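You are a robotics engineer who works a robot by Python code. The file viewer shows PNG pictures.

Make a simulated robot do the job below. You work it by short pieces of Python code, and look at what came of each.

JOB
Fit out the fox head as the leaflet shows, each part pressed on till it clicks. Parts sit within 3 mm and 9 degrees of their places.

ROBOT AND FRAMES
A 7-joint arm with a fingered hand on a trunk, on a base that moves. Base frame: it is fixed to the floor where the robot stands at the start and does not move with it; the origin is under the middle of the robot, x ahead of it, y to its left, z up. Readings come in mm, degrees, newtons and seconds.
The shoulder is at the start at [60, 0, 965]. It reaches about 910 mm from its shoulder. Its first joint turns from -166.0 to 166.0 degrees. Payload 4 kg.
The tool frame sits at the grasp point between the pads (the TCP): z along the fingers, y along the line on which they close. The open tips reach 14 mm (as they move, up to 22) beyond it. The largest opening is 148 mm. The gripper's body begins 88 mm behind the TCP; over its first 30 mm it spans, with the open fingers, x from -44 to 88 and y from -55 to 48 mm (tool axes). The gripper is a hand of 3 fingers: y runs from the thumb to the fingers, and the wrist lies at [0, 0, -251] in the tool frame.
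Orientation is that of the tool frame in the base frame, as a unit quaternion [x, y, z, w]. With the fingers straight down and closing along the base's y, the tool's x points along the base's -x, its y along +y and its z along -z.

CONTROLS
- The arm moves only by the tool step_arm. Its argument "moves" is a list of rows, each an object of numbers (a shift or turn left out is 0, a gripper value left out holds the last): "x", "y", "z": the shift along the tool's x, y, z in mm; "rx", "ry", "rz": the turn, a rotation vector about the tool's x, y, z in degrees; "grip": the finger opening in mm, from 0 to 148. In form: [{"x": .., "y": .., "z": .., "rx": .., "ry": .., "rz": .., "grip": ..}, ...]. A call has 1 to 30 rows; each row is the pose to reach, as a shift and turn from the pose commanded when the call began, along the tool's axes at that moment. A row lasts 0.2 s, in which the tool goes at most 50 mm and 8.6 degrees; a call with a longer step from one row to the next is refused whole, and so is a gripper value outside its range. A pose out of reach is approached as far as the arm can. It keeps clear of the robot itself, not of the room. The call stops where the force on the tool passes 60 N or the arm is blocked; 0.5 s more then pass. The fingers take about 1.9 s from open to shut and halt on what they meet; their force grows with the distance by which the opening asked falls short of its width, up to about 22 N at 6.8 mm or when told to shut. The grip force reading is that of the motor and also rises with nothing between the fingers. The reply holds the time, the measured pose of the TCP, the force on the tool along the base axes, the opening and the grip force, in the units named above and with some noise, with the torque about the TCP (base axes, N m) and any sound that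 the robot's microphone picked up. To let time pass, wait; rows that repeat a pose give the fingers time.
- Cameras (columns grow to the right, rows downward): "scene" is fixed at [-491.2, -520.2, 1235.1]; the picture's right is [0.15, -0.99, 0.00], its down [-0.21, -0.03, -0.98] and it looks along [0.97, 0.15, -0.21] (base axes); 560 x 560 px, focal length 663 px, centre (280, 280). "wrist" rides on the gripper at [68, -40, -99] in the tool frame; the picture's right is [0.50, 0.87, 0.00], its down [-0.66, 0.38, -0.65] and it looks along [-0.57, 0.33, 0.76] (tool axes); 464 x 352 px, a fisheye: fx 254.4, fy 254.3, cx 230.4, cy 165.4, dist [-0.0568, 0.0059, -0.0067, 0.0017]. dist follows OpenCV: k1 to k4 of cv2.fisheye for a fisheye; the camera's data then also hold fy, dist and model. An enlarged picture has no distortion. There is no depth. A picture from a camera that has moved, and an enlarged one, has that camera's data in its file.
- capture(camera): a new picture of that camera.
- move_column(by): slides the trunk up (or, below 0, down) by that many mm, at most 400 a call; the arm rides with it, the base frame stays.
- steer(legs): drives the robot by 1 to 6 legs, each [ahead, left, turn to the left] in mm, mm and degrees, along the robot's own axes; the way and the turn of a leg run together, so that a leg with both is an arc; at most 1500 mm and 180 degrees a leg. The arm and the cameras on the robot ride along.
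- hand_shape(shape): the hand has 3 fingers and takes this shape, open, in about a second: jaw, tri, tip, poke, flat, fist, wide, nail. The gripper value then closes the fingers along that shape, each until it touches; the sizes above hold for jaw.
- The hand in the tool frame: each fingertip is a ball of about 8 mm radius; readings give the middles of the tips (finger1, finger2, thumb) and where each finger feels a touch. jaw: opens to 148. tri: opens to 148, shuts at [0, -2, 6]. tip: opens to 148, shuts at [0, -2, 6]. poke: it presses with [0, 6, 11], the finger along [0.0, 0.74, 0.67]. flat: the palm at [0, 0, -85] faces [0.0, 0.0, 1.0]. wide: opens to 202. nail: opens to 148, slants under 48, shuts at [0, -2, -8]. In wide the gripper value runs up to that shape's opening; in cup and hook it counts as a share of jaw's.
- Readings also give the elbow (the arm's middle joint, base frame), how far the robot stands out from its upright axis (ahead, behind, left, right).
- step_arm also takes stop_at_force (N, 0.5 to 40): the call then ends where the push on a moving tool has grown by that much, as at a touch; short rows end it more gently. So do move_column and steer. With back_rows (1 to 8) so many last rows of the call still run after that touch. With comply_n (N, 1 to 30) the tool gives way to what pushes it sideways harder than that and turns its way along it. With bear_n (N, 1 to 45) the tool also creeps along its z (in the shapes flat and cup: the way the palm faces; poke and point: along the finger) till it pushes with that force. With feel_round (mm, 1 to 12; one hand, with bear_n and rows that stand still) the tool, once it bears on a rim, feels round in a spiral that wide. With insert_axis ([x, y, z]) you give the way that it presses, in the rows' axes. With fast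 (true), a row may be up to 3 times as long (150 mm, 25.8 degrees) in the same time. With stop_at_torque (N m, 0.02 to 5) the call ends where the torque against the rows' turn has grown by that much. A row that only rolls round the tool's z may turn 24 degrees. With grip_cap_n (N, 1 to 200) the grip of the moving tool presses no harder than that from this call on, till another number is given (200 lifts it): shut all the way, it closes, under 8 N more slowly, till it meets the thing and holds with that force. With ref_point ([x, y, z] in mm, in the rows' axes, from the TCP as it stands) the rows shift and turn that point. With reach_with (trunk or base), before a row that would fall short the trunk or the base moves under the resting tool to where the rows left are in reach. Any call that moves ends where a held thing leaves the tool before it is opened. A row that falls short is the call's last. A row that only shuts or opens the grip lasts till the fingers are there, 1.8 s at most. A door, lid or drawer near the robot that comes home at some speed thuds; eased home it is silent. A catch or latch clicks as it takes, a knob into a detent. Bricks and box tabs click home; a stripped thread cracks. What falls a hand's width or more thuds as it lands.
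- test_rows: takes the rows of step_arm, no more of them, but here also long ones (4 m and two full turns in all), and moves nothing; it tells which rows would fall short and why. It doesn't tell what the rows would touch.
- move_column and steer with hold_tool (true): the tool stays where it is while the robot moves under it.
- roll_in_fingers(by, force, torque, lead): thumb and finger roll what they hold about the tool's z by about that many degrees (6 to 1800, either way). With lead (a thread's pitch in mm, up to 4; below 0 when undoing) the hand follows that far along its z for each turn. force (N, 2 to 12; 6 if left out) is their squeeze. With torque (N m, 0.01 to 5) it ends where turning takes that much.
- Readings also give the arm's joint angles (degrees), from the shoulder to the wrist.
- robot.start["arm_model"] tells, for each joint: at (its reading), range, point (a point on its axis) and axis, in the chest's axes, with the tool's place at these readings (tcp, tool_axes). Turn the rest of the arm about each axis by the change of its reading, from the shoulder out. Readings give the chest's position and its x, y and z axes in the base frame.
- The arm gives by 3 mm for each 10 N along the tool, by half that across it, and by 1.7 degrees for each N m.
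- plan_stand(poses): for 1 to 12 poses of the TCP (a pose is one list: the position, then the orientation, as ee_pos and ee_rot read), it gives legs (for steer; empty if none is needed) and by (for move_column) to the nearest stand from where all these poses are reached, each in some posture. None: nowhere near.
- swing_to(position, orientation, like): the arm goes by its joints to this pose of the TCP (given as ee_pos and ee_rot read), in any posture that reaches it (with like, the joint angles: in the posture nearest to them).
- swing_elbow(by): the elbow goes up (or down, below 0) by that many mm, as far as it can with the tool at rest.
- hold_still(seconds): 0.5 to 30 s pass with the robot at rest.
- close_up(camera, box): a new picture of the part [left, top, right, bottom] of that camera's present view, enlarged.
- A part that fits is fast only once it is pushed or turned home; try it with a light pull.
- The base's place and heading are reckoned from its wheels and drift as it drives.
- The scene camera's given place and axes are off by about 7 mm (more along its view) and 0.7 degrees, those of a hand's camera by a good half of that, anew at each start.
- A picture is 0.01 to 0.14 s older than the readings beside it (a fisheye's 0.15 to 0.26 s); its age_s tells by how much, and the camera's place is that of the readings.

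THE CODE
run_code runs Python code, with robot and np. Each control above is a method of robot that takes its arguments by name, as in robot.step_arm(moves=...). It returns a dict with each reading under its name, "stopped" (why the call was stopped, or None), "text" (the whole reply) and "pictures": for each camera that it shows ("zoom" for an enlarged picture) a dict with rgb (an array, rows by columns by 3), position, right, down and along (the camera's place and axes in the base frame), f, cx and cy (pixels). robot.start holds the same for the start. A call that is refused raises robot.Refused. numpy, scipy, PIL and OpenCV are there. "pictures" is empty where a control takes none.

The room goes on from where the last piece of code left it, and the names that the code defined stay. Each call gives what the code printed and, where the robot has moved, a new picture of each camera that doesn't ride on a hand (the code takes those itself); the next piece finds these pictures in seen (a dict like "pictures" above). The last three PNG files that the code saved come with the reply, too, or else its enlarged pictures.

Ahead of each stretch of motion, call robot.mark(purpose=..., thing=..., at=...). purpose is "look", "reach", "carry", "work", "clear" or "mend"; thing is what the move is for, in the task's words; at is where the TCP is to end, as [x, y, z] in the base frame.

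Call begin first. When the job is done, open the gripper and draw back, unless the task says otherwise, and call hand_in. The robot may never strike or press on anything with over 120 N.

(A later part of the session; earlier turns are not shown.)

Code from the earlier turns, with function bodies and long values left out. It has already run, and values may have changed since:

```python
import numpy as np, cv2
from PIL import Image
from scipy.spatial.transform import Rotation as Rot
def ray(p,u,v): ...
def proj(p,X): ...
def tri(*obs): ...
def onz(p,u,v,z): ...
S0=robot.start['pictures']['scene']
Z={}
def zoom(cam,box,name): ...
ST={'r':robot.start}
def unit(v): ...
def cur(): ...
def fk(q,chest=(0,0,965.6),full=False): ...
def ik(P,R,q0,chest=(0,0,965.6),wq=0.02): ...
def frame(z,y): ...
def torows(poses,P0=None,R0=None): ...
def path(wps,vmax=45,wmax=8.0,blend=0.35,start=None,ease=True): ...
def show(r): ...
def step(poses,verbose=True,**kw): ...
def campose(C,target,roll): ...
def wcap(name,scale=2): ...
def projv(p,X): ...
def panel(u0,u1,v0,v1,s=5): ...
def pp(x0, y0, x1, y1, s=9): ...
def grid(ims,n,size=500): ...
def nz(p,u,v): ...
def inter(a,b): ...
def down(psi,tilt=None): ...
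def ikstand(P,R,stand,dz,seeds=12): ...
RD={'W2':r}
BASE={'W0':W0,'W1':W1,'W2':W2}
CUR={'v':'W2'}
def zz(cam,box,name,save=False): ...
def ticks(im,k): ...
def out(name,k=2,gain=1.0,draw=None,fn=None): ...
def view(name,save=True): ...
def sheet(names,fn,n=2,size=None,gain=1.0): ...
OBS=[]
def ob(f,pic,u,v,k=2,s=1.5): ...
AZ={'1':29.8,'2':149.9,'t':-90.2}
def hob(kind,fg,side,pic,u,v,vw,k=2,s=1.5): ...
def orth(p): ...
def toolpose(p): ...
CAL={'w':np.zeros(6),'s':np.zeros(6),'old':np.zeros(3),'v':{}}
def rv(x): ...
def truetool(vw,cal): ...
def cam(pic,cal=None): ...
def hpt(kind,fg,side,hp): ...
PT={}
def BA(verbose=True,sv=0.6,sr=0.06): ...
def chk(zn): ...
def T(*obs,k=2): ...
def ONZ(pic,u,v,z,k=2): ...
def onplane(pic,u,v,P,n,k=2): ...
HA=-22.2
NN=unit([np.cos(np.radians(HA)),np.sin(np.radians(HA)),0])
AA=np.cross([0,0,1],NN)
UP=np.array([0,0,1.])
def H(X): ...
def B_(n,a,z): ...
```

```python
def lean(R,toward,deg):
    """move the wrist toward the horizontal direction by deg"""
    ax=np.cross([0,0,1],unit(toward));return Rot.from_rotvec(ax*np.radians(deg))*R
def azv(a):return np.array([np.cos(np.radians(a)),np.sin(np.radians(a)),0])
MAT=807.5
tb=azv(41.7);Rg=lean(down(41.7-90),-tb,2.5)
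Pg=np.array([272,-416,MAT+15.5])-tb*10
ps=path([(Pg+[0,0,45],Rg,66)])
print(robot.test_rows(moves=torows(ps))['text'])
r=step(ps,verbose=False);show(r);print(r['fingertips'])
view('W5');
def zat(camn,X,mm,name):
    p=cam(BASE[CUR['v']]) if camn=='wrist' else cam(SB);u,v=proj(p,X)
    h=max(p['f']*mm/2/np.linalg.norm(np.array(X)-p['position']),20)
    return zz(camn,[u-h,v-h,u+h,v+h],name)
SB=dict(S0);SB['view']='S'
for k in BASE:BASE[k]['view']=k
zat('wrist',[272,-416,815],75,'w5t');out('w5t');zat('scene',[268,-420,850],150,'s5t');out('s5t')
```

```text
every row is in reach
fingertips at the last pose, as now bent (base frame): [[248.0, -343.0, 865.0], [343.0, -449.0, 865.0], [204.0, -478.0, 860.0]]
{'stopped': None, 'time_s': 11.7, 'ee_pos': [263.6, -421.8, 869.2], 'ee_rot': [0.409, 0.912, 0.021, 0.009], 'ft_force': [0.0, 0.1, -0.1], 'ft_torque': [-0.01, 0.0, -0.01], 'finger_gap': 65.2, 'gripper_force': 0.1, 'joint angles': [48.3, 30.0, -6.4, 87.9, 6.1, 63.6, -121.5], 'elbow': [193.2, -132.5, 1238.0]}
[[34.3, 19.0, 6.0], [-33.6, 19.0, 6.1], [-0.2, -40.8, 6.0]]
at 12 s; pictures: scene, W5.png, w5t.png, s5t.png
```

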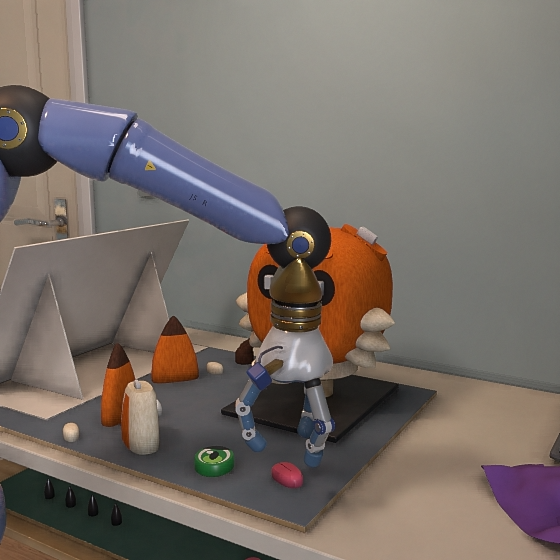

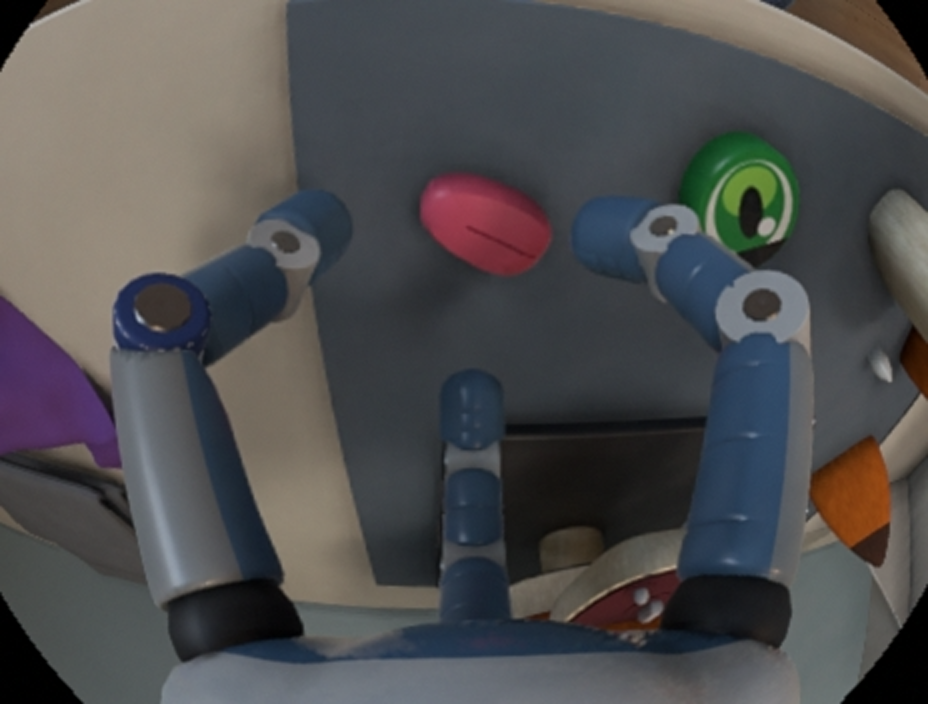

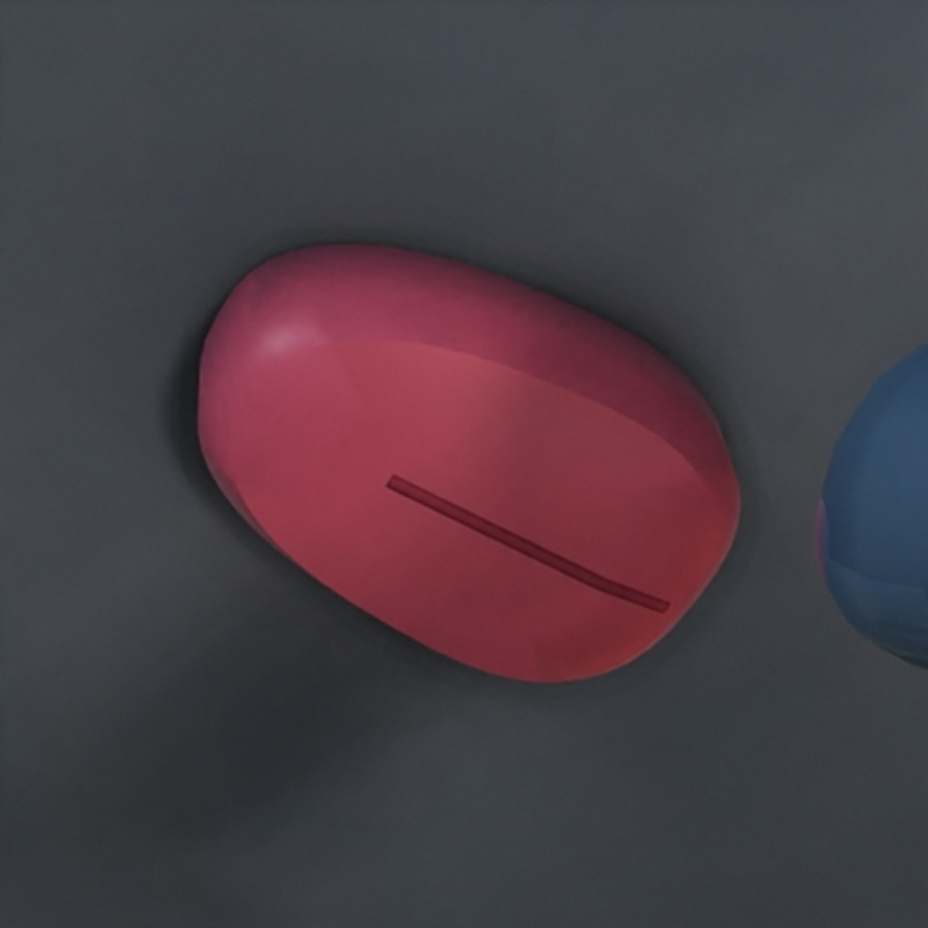

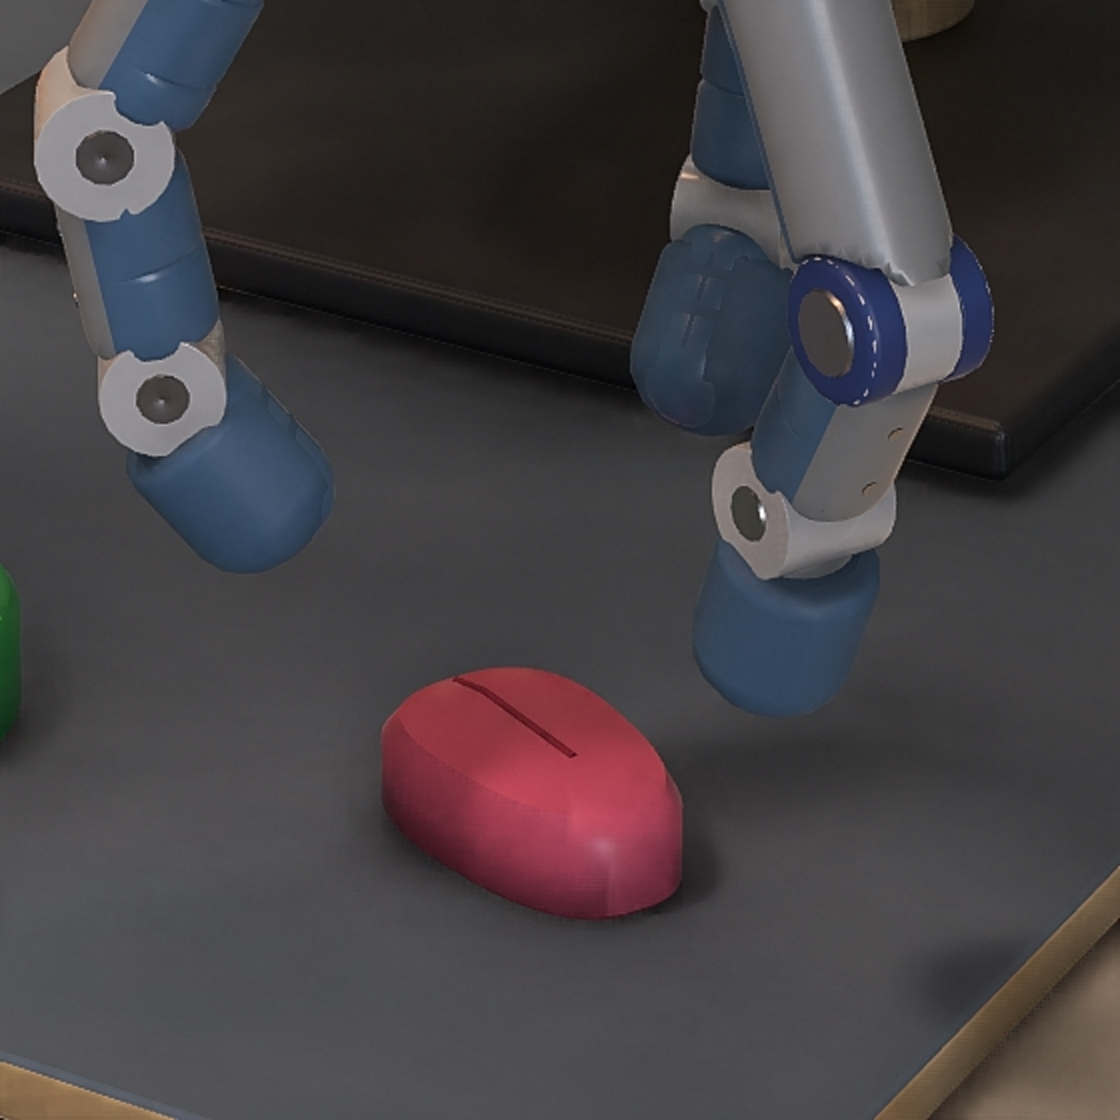

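```python
zat('wrist',PT['gspot'],80,'w5e');zz('wrist',[410,155,464,209],'w5tooth')
ob('tgF','w5t',391,482);ob('tgB','w5t',667,606)
print(ONZ('w5t',391,482,PT['tgF'][2]),PT['tgF'],ONZ('w5t',667,606,PT['tgB'][2]),PT['tgB'])
def rect(pic,C,e1,e2,half=30,s=10,gain=1.0):
    g=np.arange(-half,half,1/s)+.5/s;uu,vv=np.meshgrid(g,g)
    X=np.array(C)+uu[...,None]*e1-vv[...,None]*e2
    a,b=projv(cam(pic),X)
    im=cv2.remap(Z[pic]['rgb'],(a-.5).astype('f4'),(b-.5).astype('f4'),cv2.INTER_CUBIC)
    im=np.clip(im*float(gain),0,255).astype('u1');n=im.shape[0]
    for t in np.arange(-half+half%5,half+.1,5):
        x=int(round((t+half)*s));c=(255,255,0) if abs(t)<1e-6 else (0,255,255);L=n if abs(t)<1e-6 else (14 if t%10==0 else 7)
        for y0 in ([0] if L==n else [0,n//2-L//2]):
            cv2.line(im,(x,y0),(x,y0+L),c,1);cv2.line(im,(y0,x),(y0+L,x),c,1)
    return im
def save(ims,fn='o',n=None):
    n=n or len(ims);Image.fromarray(grid(ims,n,max(max(i.shape[:2]) for i in ims))).save(fn+'.png')
tl=np.cross(tb,UP)
save([rect('w5t',[272,-416,MAT],tl,tb),rect('w5t',[272,-416,MAT+15.5],tl,tb),rect('s5t',[272,-416,MAT],tl,tb),rect('s5t',[272,-416,MAT+15.5],tl,tb)],n=2)
out('w5e',1)
```

```text
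[ 264.  -419.4  823.9] [ 266.3 -422.   823.9] [ 284.9 -400.9  822.4] [ 287.4 -403.2  822.4]
at 12 s; pictures: o.png, w5e.png
```

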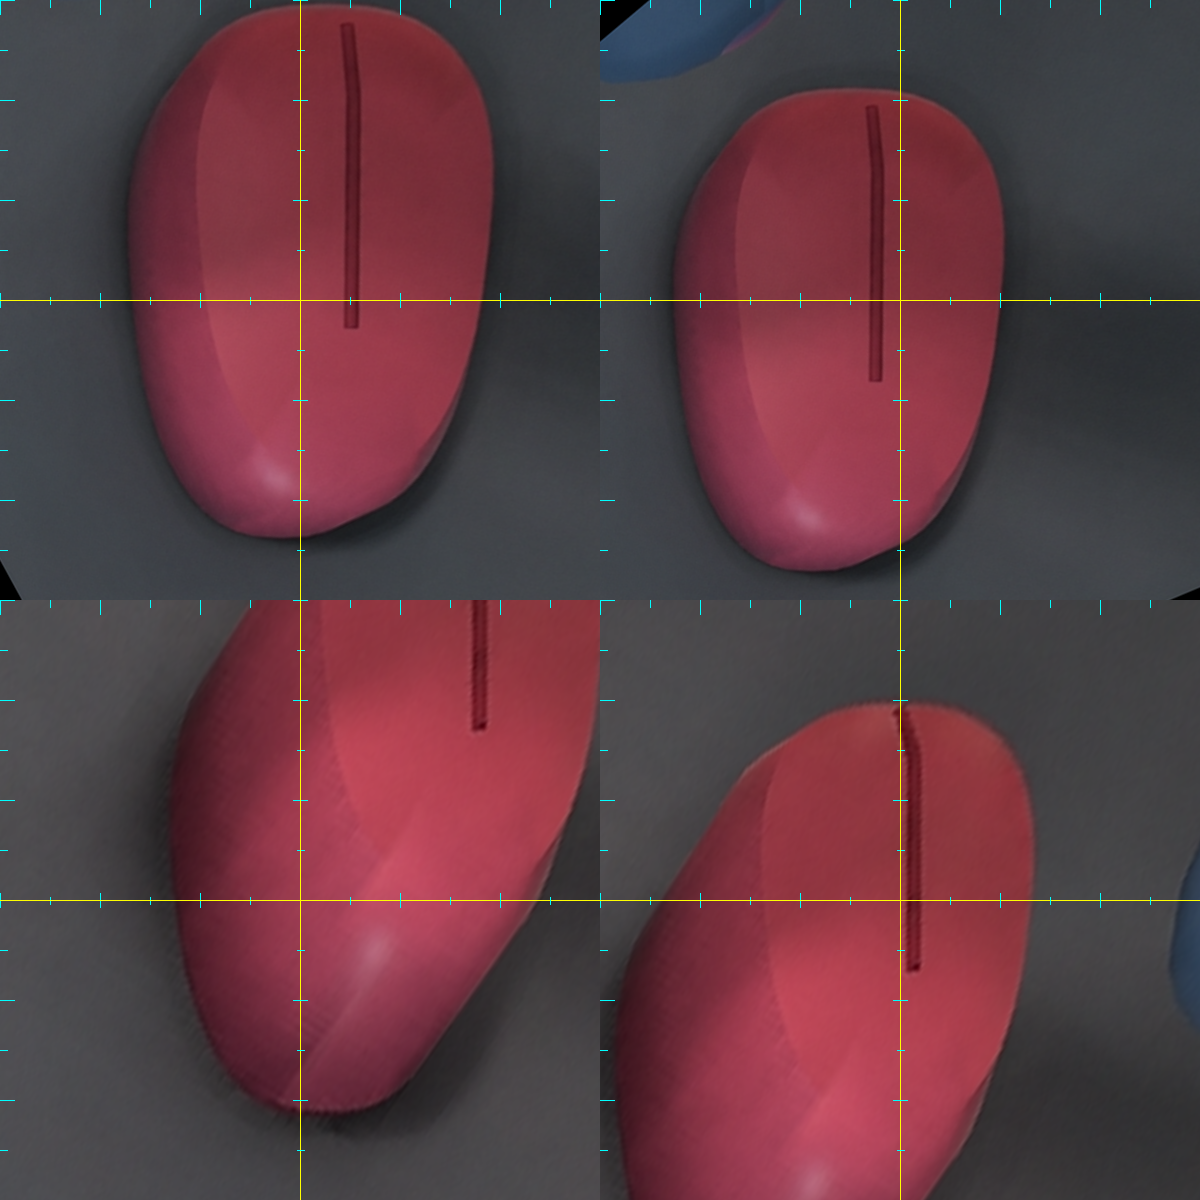

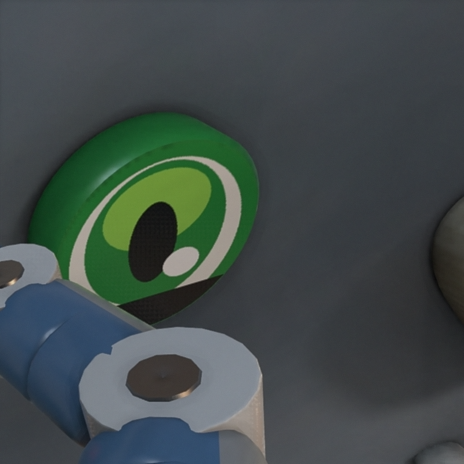

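```python
zz('wrist',[305,85,365,145],'w5a');zz('wrist',[112,90,172,150],'w5b');zz('wrist',[52,125,112,185],'w5c');zz('wrist',[280,265,360,345],'w5d');zz('wrist',[160,262,220,322],'w5f');zz('wrist',[115,0,175,60],'w5g')
sheet(['w5a','w5b','w5c','w5d','w5f','w5g'],'sh',3,gain=1.3)
```

```text
at 12 s; pictures: sh.png
```

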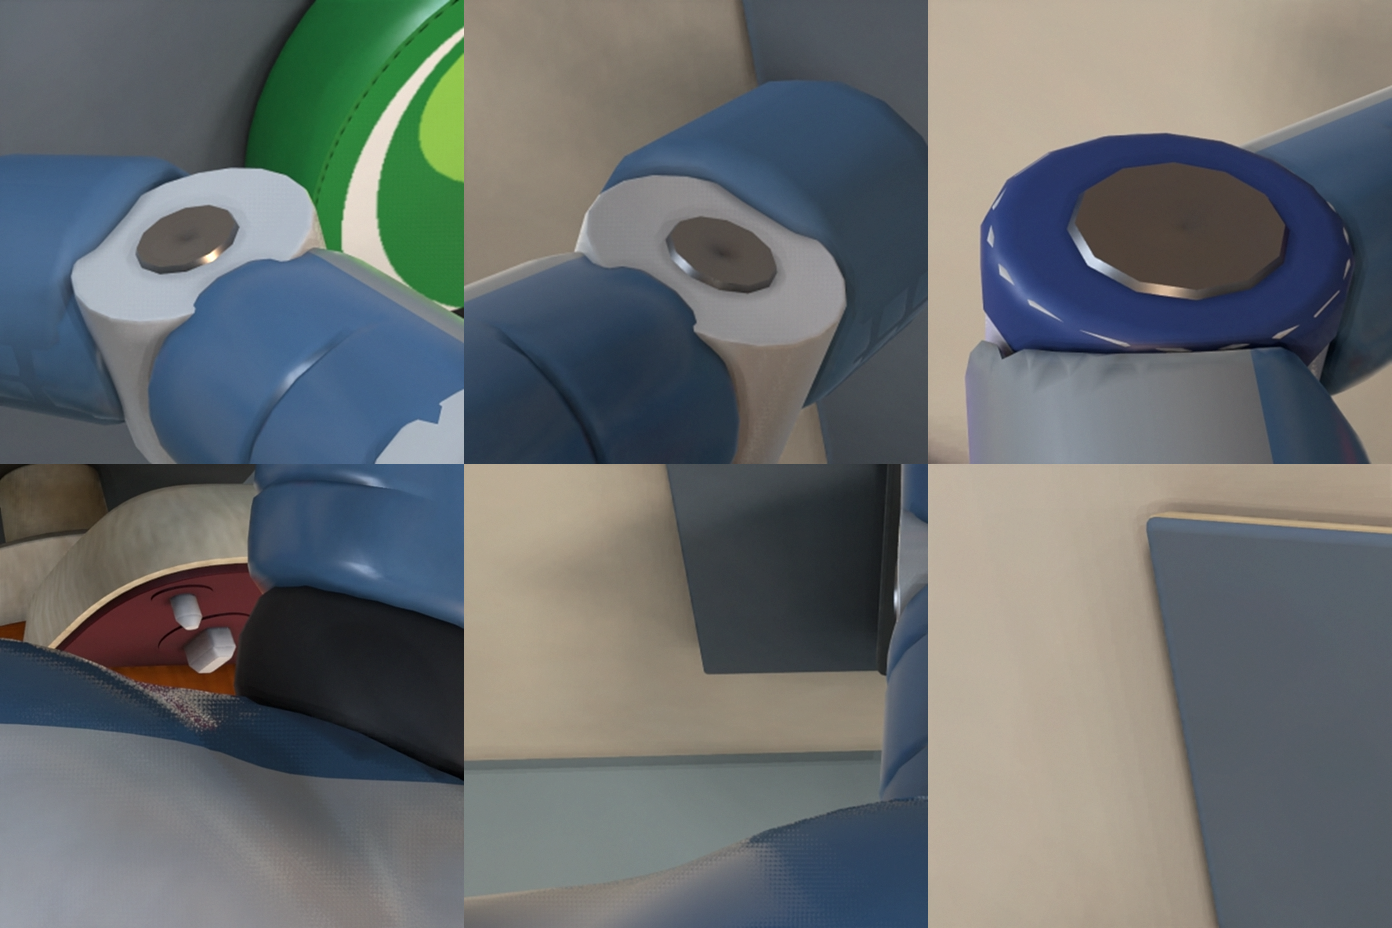

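```python
ob('5f1d','w5a',187,237,1,2);ob('5f1d','s5t',163,399)
ob('5td','w5b',722-464,252,1,2);ob('5td','s5t',748,513)
ob('5tm','w5c',1185-928,227,1,3);ob('5tm','s5t',826,333)
ob('5f1m','w5e',163,376,1,2);ob('5f1m','s5t',104,157)
ob('gspot','w5e',181,262,1);ob('toothL','w5d',192,624-464,1,2);ob('matc','w5g',1150-928,519-464,1,3)
BA(True,1.0,0.2)
P,Rt=truetool('W5',CAL)
for k in ['5f1d','5td','5tm','5f1m']:
    x=Rt.T@(PT[k]-P);a=np.radians(AZ[k[2] if k[1]=='f' else 't']);print(k,x[0]*np.cos(a)+x[1]*np.sin(a),-x[0]*np.sin(a)+x[1]*np.cos(a),x[2])
```

```text
matc seye [-2.9  0.3]
cost 29.224335991480068 214
w [2.46, -3.99, -2.26, -0.47, -0.24, 0.61] [0.47, 0.45, 0.9, 0.18, 0.14, 0.18]
s [-1.83, 4.82, -3.31, -0.08, -0.31, -0.54] old [-1.  -3.1 -0.4] hp [ 78.4 -15.7   7.8  66.7 -47.6   8.7   1.9  -0.    0.9]
W0 [0.13, 0.13, 0.09, 0.03, -0.05, 0.02]
W1 [-0.14, -0.17, -0.03, -0.04, 0.04, -0.04]
W2 [-0.88, 1.12, -0.44, 0.04, 0.19, -0.2]
W3 [0.16, -0.43, 0.26, 0.44, 0.08, -0.84]
W4 [0.21, 0.16, 0.11, 0.12, 0.03, 0.12]
W5 [0.36, -0.6, 0.02, -0.18, -0.58, 0.01]
5f1d [ 244.3 -371.   880.2] [1.2 0.9 1.4]
5f1m [ 240.2 -364.2  914.1] [1.6 1.  1.4]
5td [ 218.7 -447.7  883. ] [1.1 1.1 1.3]
5tm [ 206.3 -457.6  912.5] [1.1 1.1 1.2]
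browR [ 483.4 -359.5 1076.2] [1.4 0.9 1.2]
bspot [763.1  84.  838.6] [ 7.6  2.9 18.1]
eyeL [ 443.4 -433.9 1018.8] [1.4 0.9 1.2]
eyeR [ 475.2 -356.2 1018.8] [1.3 0.9 1.1]
glid1 [ 306.4 -295.3  825.5] [1.2 1.  1.3]
glid2 [ 307.9 -333.6  825.4] [1.2 1.  1.3]
gspot [ 298.2 -307.4  825.5] [1.  0.9 1.3]
leafc [ 778.7 -177.6  818.5] [3.8 2.  4.2]
matc [ 171.8 -447.   808.5] [1.2 1.3 1.4]
nosepeg [ 345.6 -192.1  900. ] [1.  0.9 1.3]
plateR [ 452.3 -285.6  817.7] [1.3 1.4 3.1]
snoutpeg [ 450.1 -391.3  965.5] [1.3 0.9 1.2]
tgB [ 285.7 -401.8  822.9] [1.2 1.  1.4]
tgF [ 264.7 -420.2  824.4] [1.1 1.  1.4]
tonguepeg [ 440.  -387.   919.7] [1.2 0.9 1.3]
tooth1 [ 441.4 -187.8  831.2] [1.3 1.3 3.4]
toothL [ 400.7 -391.2  919.6] [1.1 0.9 1.2]
toothR [ 414.7 -356.   919.7] [1.1 0.8 1.2]
5f1d 52.29705003254398 -6.849085790427509 -9.114554632455864
5td 49.808319893274565 8.68890390752954 -14.983757328024122
5tm 64.13121080936067 9.255780256515918 -45.26515925922793
5f1m 60.3505403253611 -7.834207875278555 -42.97064200696218
at 12 s; pictures: none, as the robot has not moved
```

```python
MAT=808.3
gF,gB=PT['tgF'],PT['tgB'];g1=ONZ('w5t',391,482,824.4);g2=ONZ('w5t',600,585,824.4)
print(np.degrees(np.arctan2(*(g2-g1)[1::-1])))
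tb=unit(g2-g1);tl=np.cross(tb,UP)
TC=g1+tb*7.3;TC[2]=MAT;print(TC)
save([rect('w5t',TC,tl,tb),rect('w5t',TC+UP*14,tl,tb),rect('s5t',TC,tl,tb),rect('s5t',TC+UP*14,tl,tb)],n=2)
```

```text
40.71010335471479
[ 270.2 -415.3  808.3]
at 12 s; pictures: o.png
```

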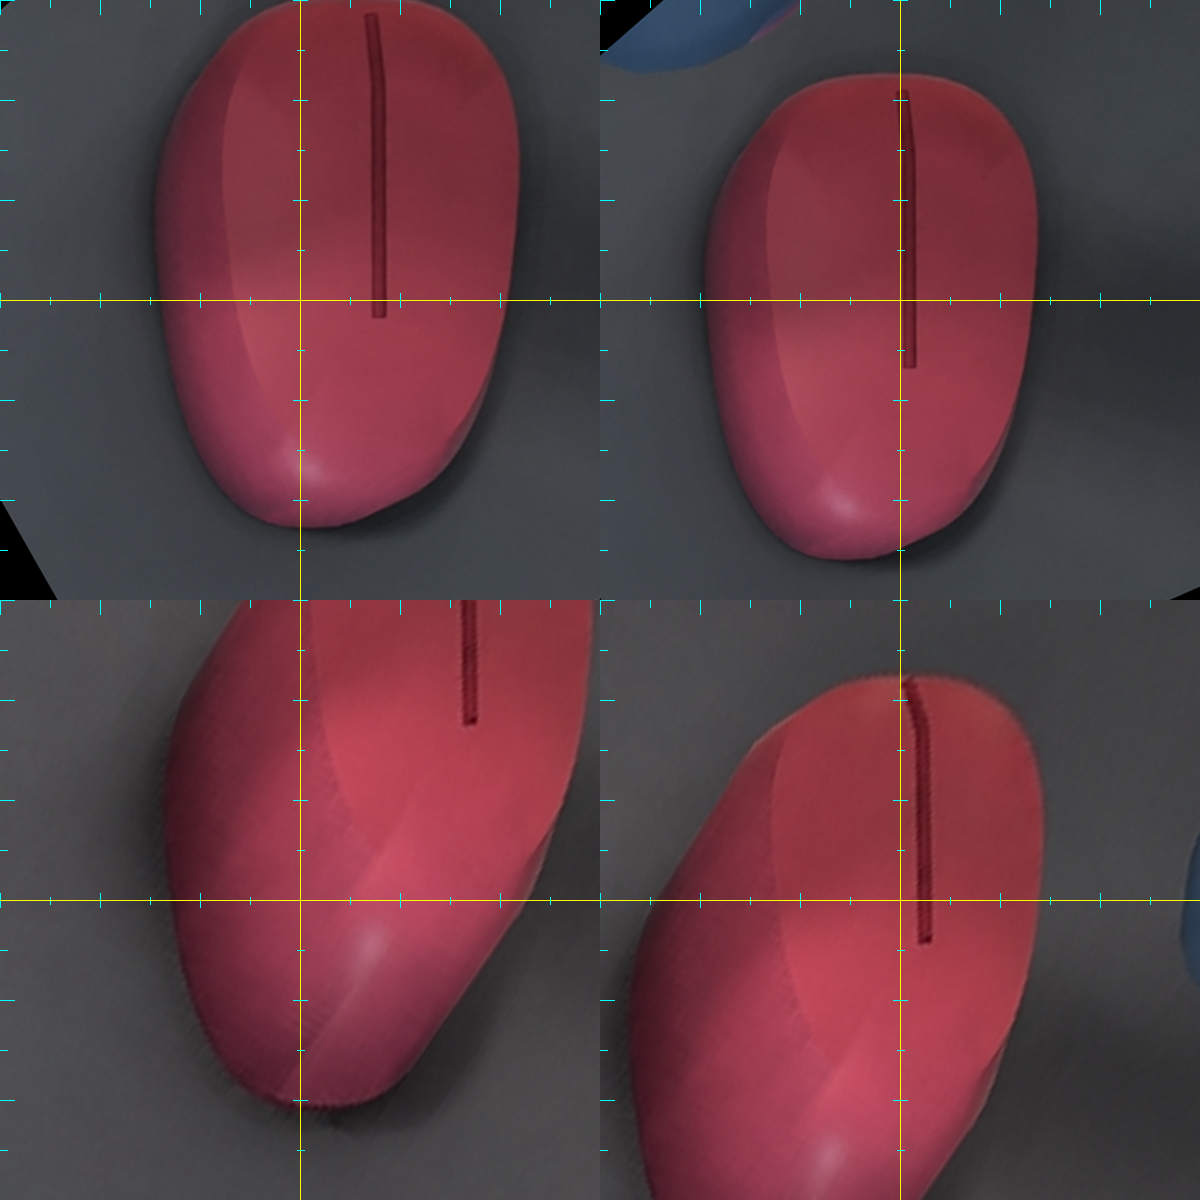

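```python
def cur():
    if ST.get('view') is not None and RD.get(ST['view']) is ST['r']:
        P,Rt=truetool(ST['view'],CAL);return P,Rot.from_matrix(Rt)
    r=ST['r'];return np.array(r['ee_pos'],float),Rot.from_quat(r['ee_rot'])
def view(name,save=True):
    p=robot.capture(camera='wrist')['pictures']['wrist'];p['view']=name;BASE[name]=p;Z[name]=p;CUR['v']=name;RD[name]=ST['r'];ST['view']=name
    if save:out(name)
    return p
ST['view']='W5'
TC=TC+tb*0.6+tl*0.4
Rg=lean(down(40.9-90),-tb,3);Pg=TC-tb*8.5+UP*16.2
robot.mark(purpose='reach',thing='tongue',at=Pg.round().tolist())
ps=path([(Pg+UP*22,Rg,58),(Pg,Rg,58)],vmax=14)
r=step(ps,verbose=False);show(r)
def grip(g,cap=None,**kw):
    if cap:kw['grip_cap_n']=cap
    r=robot.step_arm(moves=[{'grip':g}],**kw);ST['r']=r;return r
if r['ft_force'][2]<6:
    r=grip(0,14);print(r['text'])
view('W6');zat('scene',TC+UP*20,120,'s6');out('s6')
```

```text
{'stopped': None, 'time_s': 13.0, 'ee_pos': [265.2, -425.0, 824.3], 'ee_rot': [0.413, 0.91, 0.021, 0.007], 'ft_force': [-1.1, -0.8, 6.8], 'ft_torque': [-0.16, 0.15, -0.01], 'finger_gap': 57.7, 'gripper_force': 0.0, 'joint angles': [48.2, 33.9, -6.0, 90.0, 6.4, 57.9, -121.1], 'elbow': [199.2, -149.8, 1222.0]}
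at 13 s; pictures: scene, W6.png, s6.png
```

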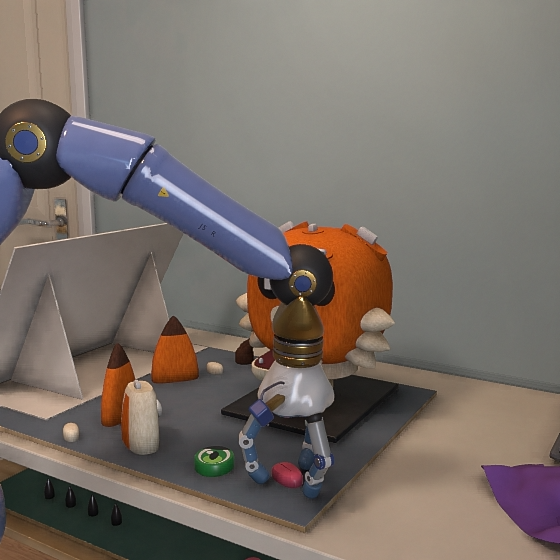

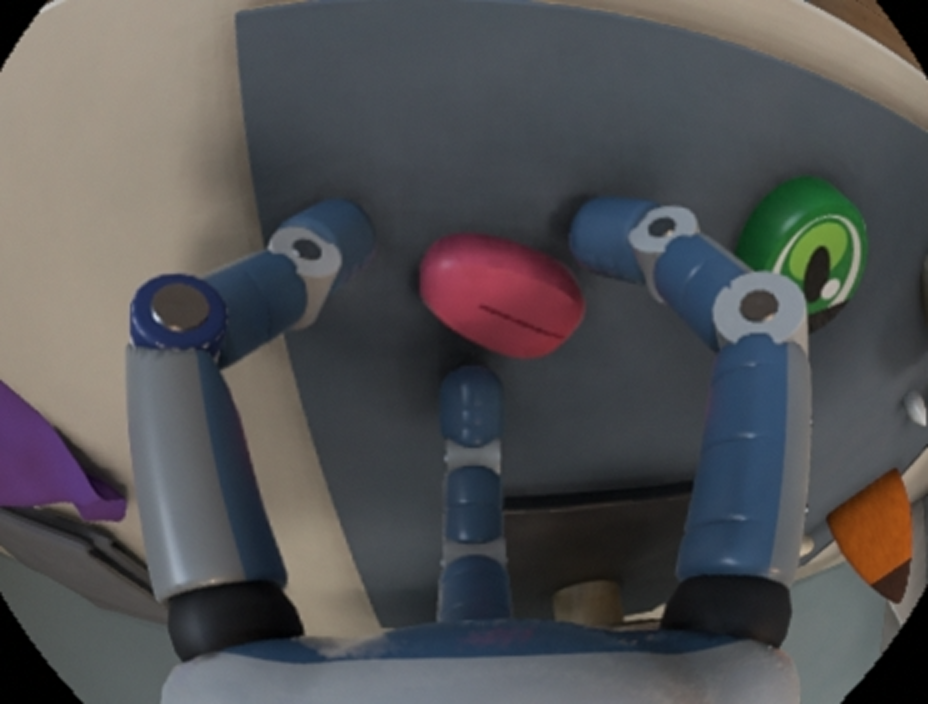

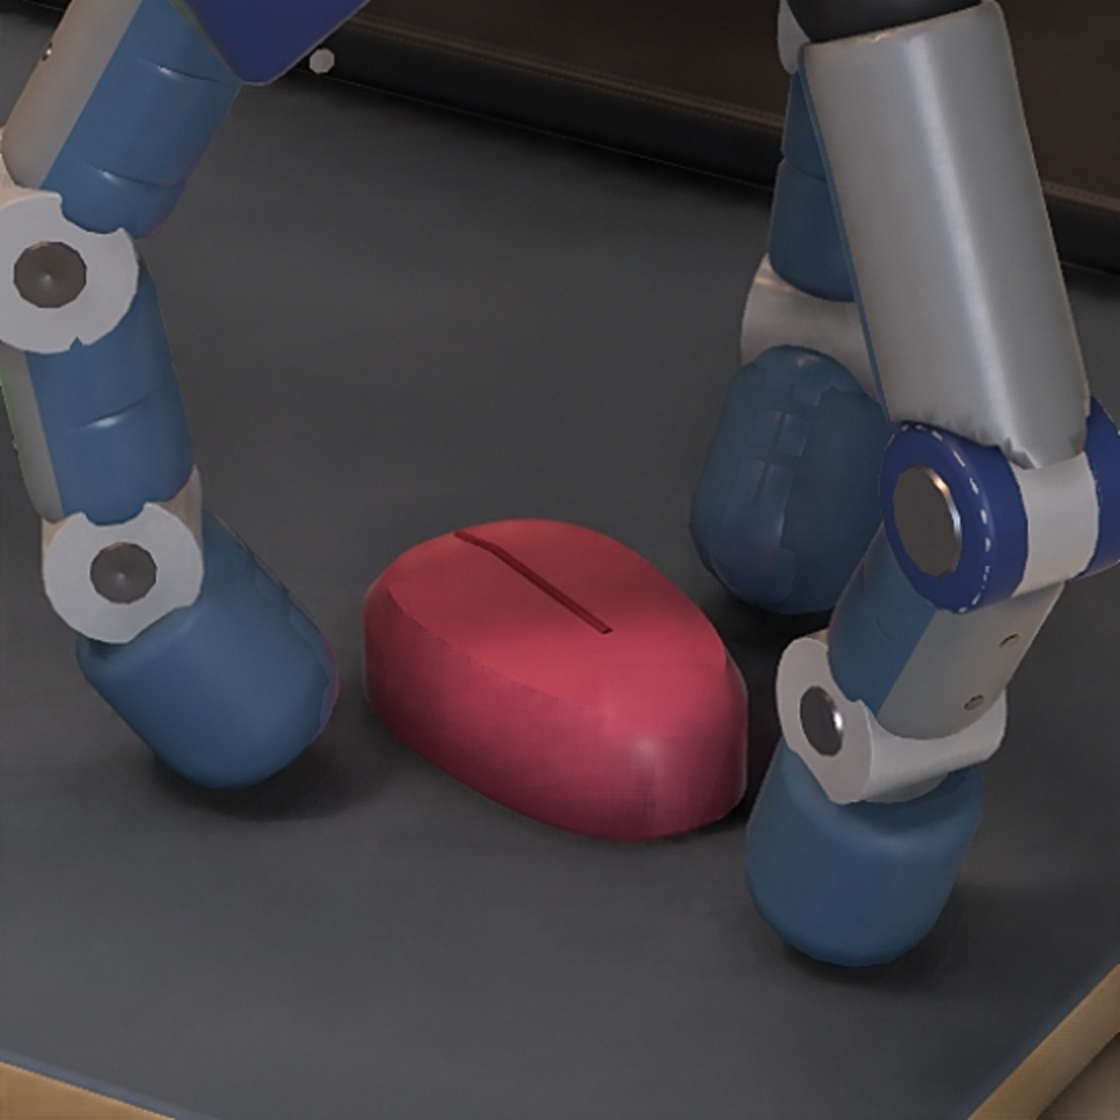

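```python
print(r['text'])
zat('wrist',TC+UP*8,70,'w6t');out('w6t')
print(toolpose(BASE['W6'])[0],Pg)
```

```text
time_s: 13.0
ee_pos: [265.2, -425.0, 824.3]
ee_rot: [0.413, 0.91, 0.021, 0.007]
ft_force: [-1.1, -0.8, 6.8]
ft_torque: [-0.16, 0.15, -0.01]
finger_gap: 57.7
gripper_force: 0.0
shape: jaw
fingertips: [[32.0, 19.2, 5.9], [-31.5, 18.3, 5.1], [-0.3, -37.2, 6.1]]
touch: [-, -, [-1.3, -39.2, 14.0]]
joint angles: [48.2, 33.9, -6.0, 90.0, 6.4, 57.9, -121.1]
elbow: [199.2, -149.8, 1222.0]
joints allow a turn about the tool's z of: [330.0, -100.0]
trunk travel left (down, up): [-400.0, 190.0]
robot x, y, heading: [79.1, 78.2, -23.3]
stands out: [444.0, 329.0, 321.0, 464.0]
chest position: [78.0, 81.0, 965.3]
chest axes: [[0.9194, -0.3932, 0.0003], [0.3932, 0.9194, -0.0003], [-0.0002, 0.0004, 1.0]]
[ 266.6 -423.   824.4] [ 264.5 -420.8  824.5]
at 13 s; pictures: w6t.png
```

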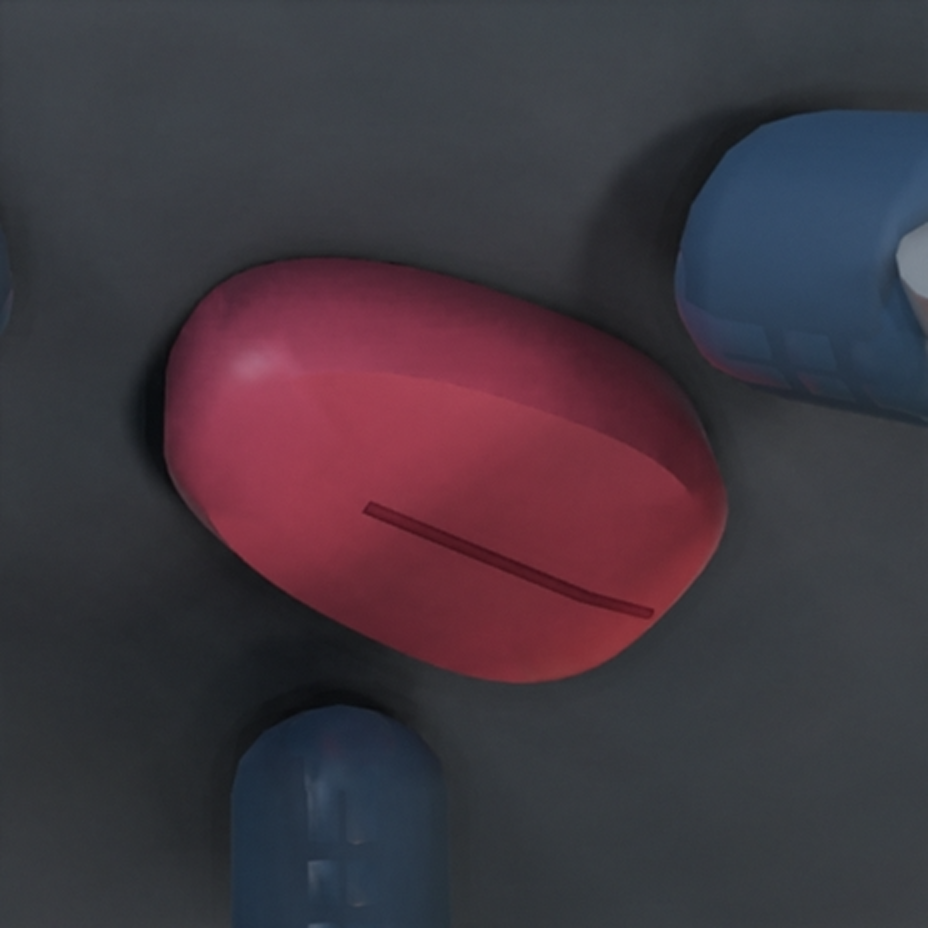

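```python
P,R=cur()
g1=ONZ('w6t',367,508,824.4);g2=ONZ('w6t',590,598,824.4);tb6=unit(g2-g1)
TC6=g1+tb6*7.9;TC6[2]=MAT
print(g1,TC6,np.degrees(np.arctan2(tb6[1],tb6[0])),R.inv().apply(TC6-P),R.inv().apply(tb6).round(3).tolist())
print(toolpose(BASE['W5'])[0],RD['W5']['ee_pos'])
for v in ['W2','W3','W4','W5','W6']:
    rr=RD[v];ch=np.array(rr['chest axes']).T;p,Rm=fk(rr['joint angles'],np.zeros(3));pf=ch@p+rr['chest position']
    print(v,pf-rr['ee_pos'],pf-toolpose(BASE[v])[0],np.degrees(Rot.from_matrix(ch@Rm@toolpose(BASE[v])[1].T).as_rotvec()).round(2).tolist())
```

```text
[ 265.2 -420.4  824.4] [ 271.1 -415.1  808.3] 41.72326463799718 [ 2.9  7.9 16.5] [0.01, 0.999, 0.044]
[ 261.8 -419.9  870.5] [263.6, -421.8, 869.2]
W2 [-0.8 -0.6  0.5] [-0.9 -1.3  0.1] [-0.02, -0.07, 0.05]
W3 [-0.6  0.8  0.8] [ 1.1 -2.4  0.6] [0.05, 0.0, 0.06]
W4 [-0.1 -1.7  0.7] [ 0.6 -2.2  0. ] [0.05, 0.0, -0.04]
W5 [-0.2 -1.2  1. ] [ 1.6 -3.1 -0.4] [-0.01, -0.07, 0.04]
W6 [1.2 0.1 1. ] [-0.2 -1.9  0.9] [-0.06, -0.03, 0.1]
at 13 s; pictures: none, as the robot has not moved
```

```python
def rows(rs,verbose=True,**kw):
    r=robot.step_arm(moves=rs,**kw);ST['r']=r
    if verbose:brief(r)
    return r
def brief(r):
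    skip=('shape','joint','elbow','trunk','robot x','stands','chest')
    print(' | '.join(l for l in r['text'].split('\n') if not l.startswith(skip)))
r=rows([dict(x=2.7,y=-1.3,z=-2.2),dict(x=2.7,y=-1.3,z=-2.2,grip=0)],grip_cap_n=14)
view('W7');zat('scene',TC+UP*20,120,'s7');out('s7');zat('wrist',TC+UP*8,80,'w7t');out('w7t')
```

```text
time_s: 15.1 | ee_pos: [263.0, -423.0, 826.2] | ee_rot: [0.413, 0.91, 0.023, 0.006] | ft_force: [-0.5, -1.7, 2.2] | ft_torque: [-0.01, -0.02, -0.03] | finger_gap: 24.2 | gripper_force: 13.9 | fingertips: [[17.6, 6.5, 3.5], [-17.5, 5.0, 4.1], [-0.3, -10.5, 1.8]] | touch: [[14.0, 8.7, 10.3], [-11.3, 7.2, 10.2], [1.1, -7.7, 5.7]]
at 15 s; pictures: scene, W7.png, s7.png, w7t.png
```

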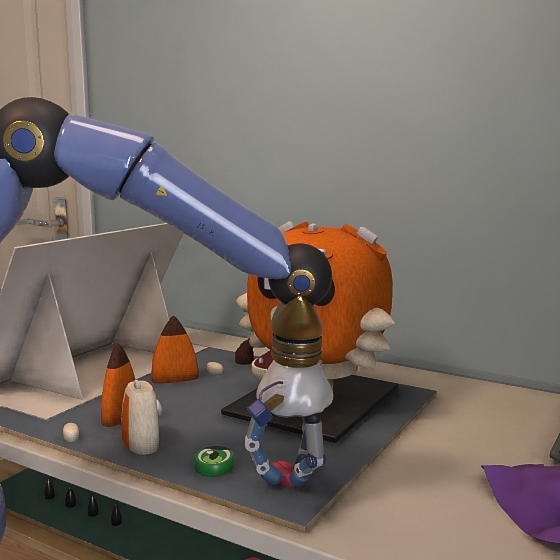

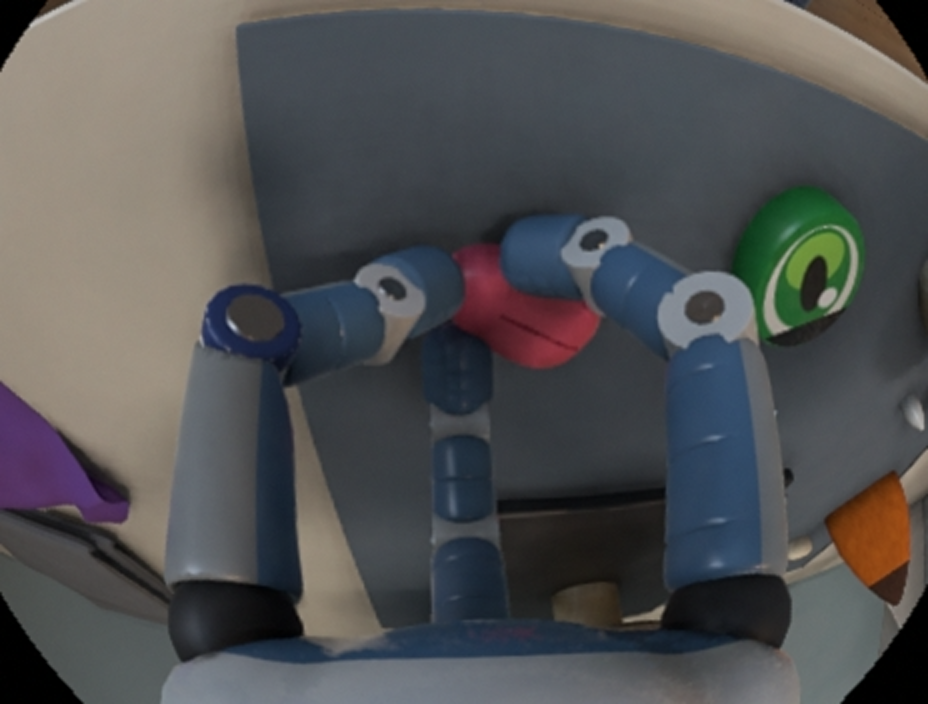

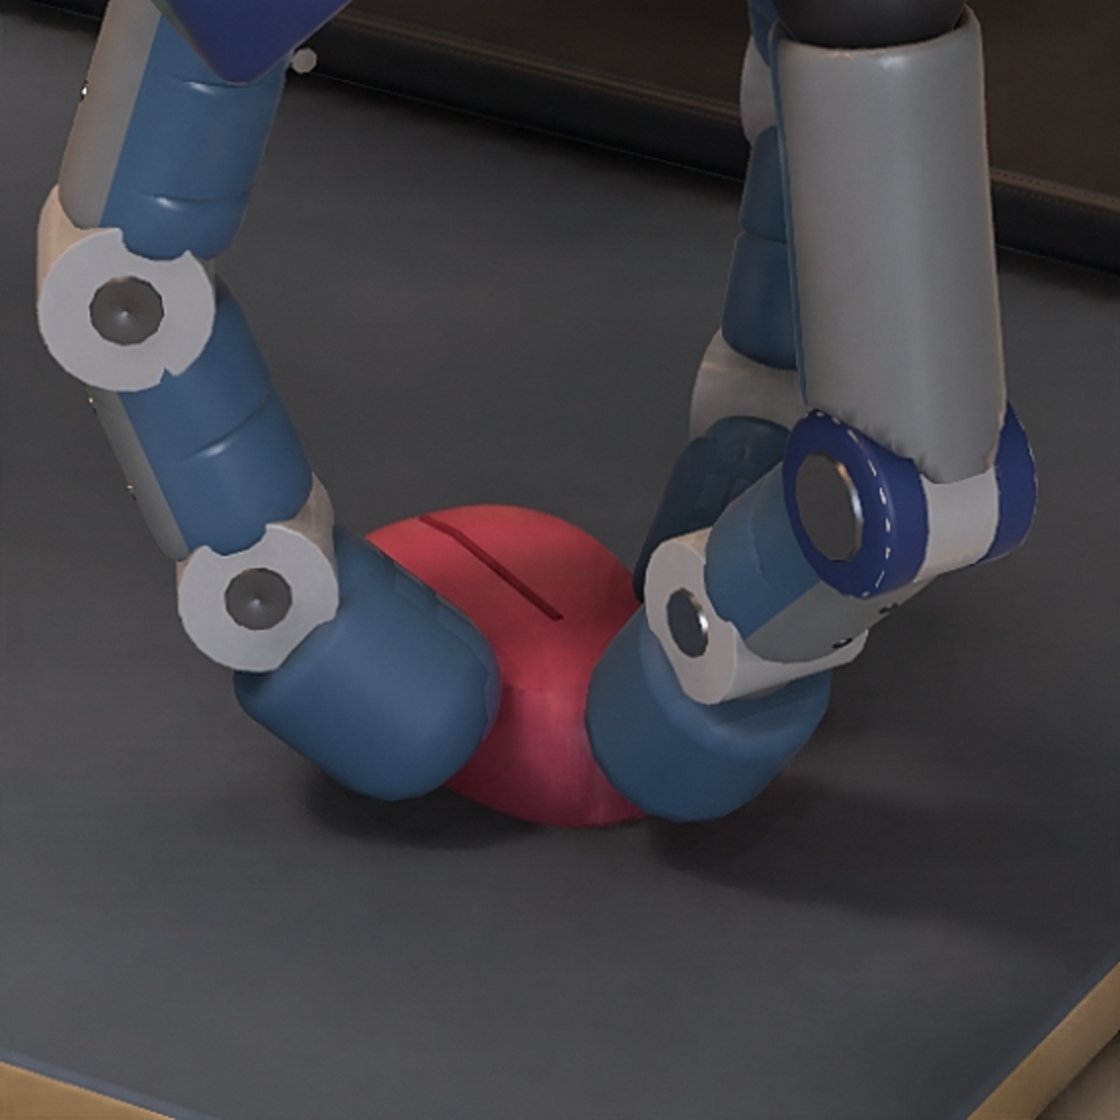

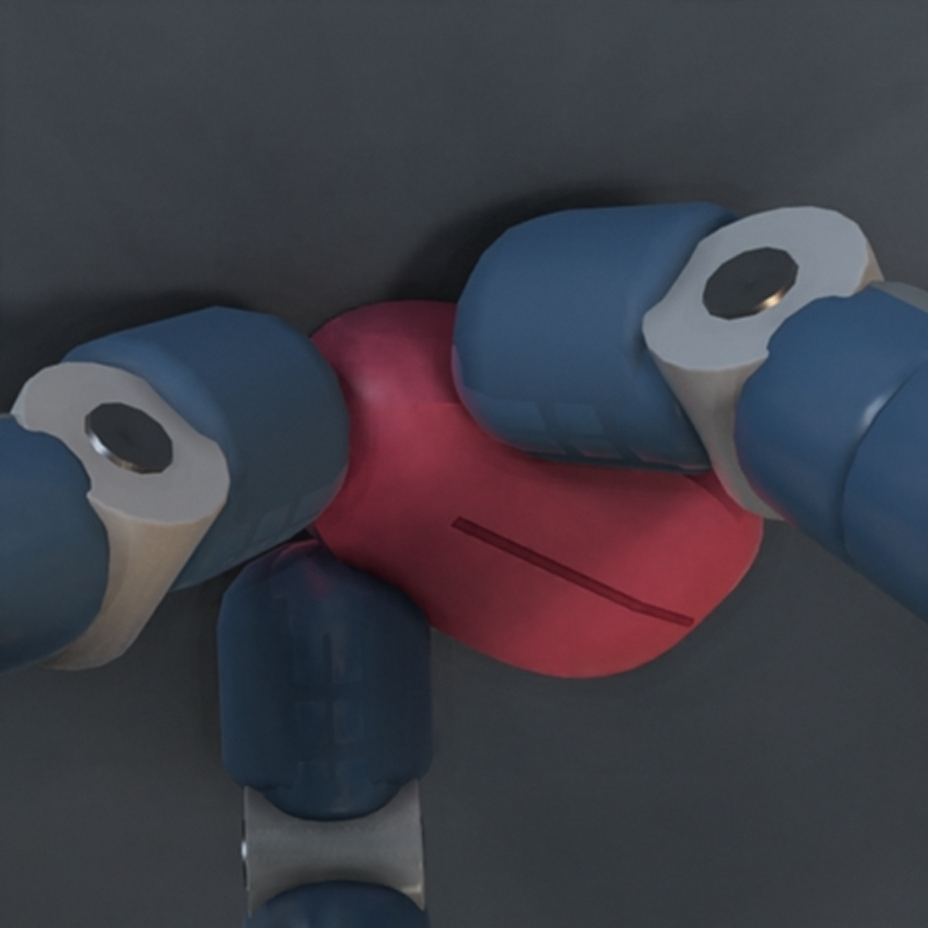

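```python
P,R=cur()
robot.mark(purpose='carry',thing='tongue',at=B_(538,-193,931).round().tolist())
r=step(path([(P+UP*35,R,None)],vmax=15),verbose=False);brief(r)
view('W8',False);zat('scene',TC+UP*50,100,'s8');out('s8');zat('wrist',TC+UP*43+tb*4,80,'w8t');out('w8t')
```

```text
time_s: 16.4 | ee_pos: [264.9, -422.0, 859.5] | ee_rot: [0.412, 0.911, 0.023, 0.006] | ft_force: [0.1, -0.1, -0.1] | ft_torque: [0.0, 0.02, -0.01] | finger_gap: 22.5 | gripper_force: 13.9 | fingertips: [[17.7, 6.4, 5.1], [-17.0, 5.4, 4.9], [0.2, -10.3, 1.2]] | touch: [[13.3, 8.0, 8.8], [-11.9, 6.7, 9.9], [0.7, -6.6, 5.3]]
at 16 s; pictures: scene, s8.png, w8t.png
```

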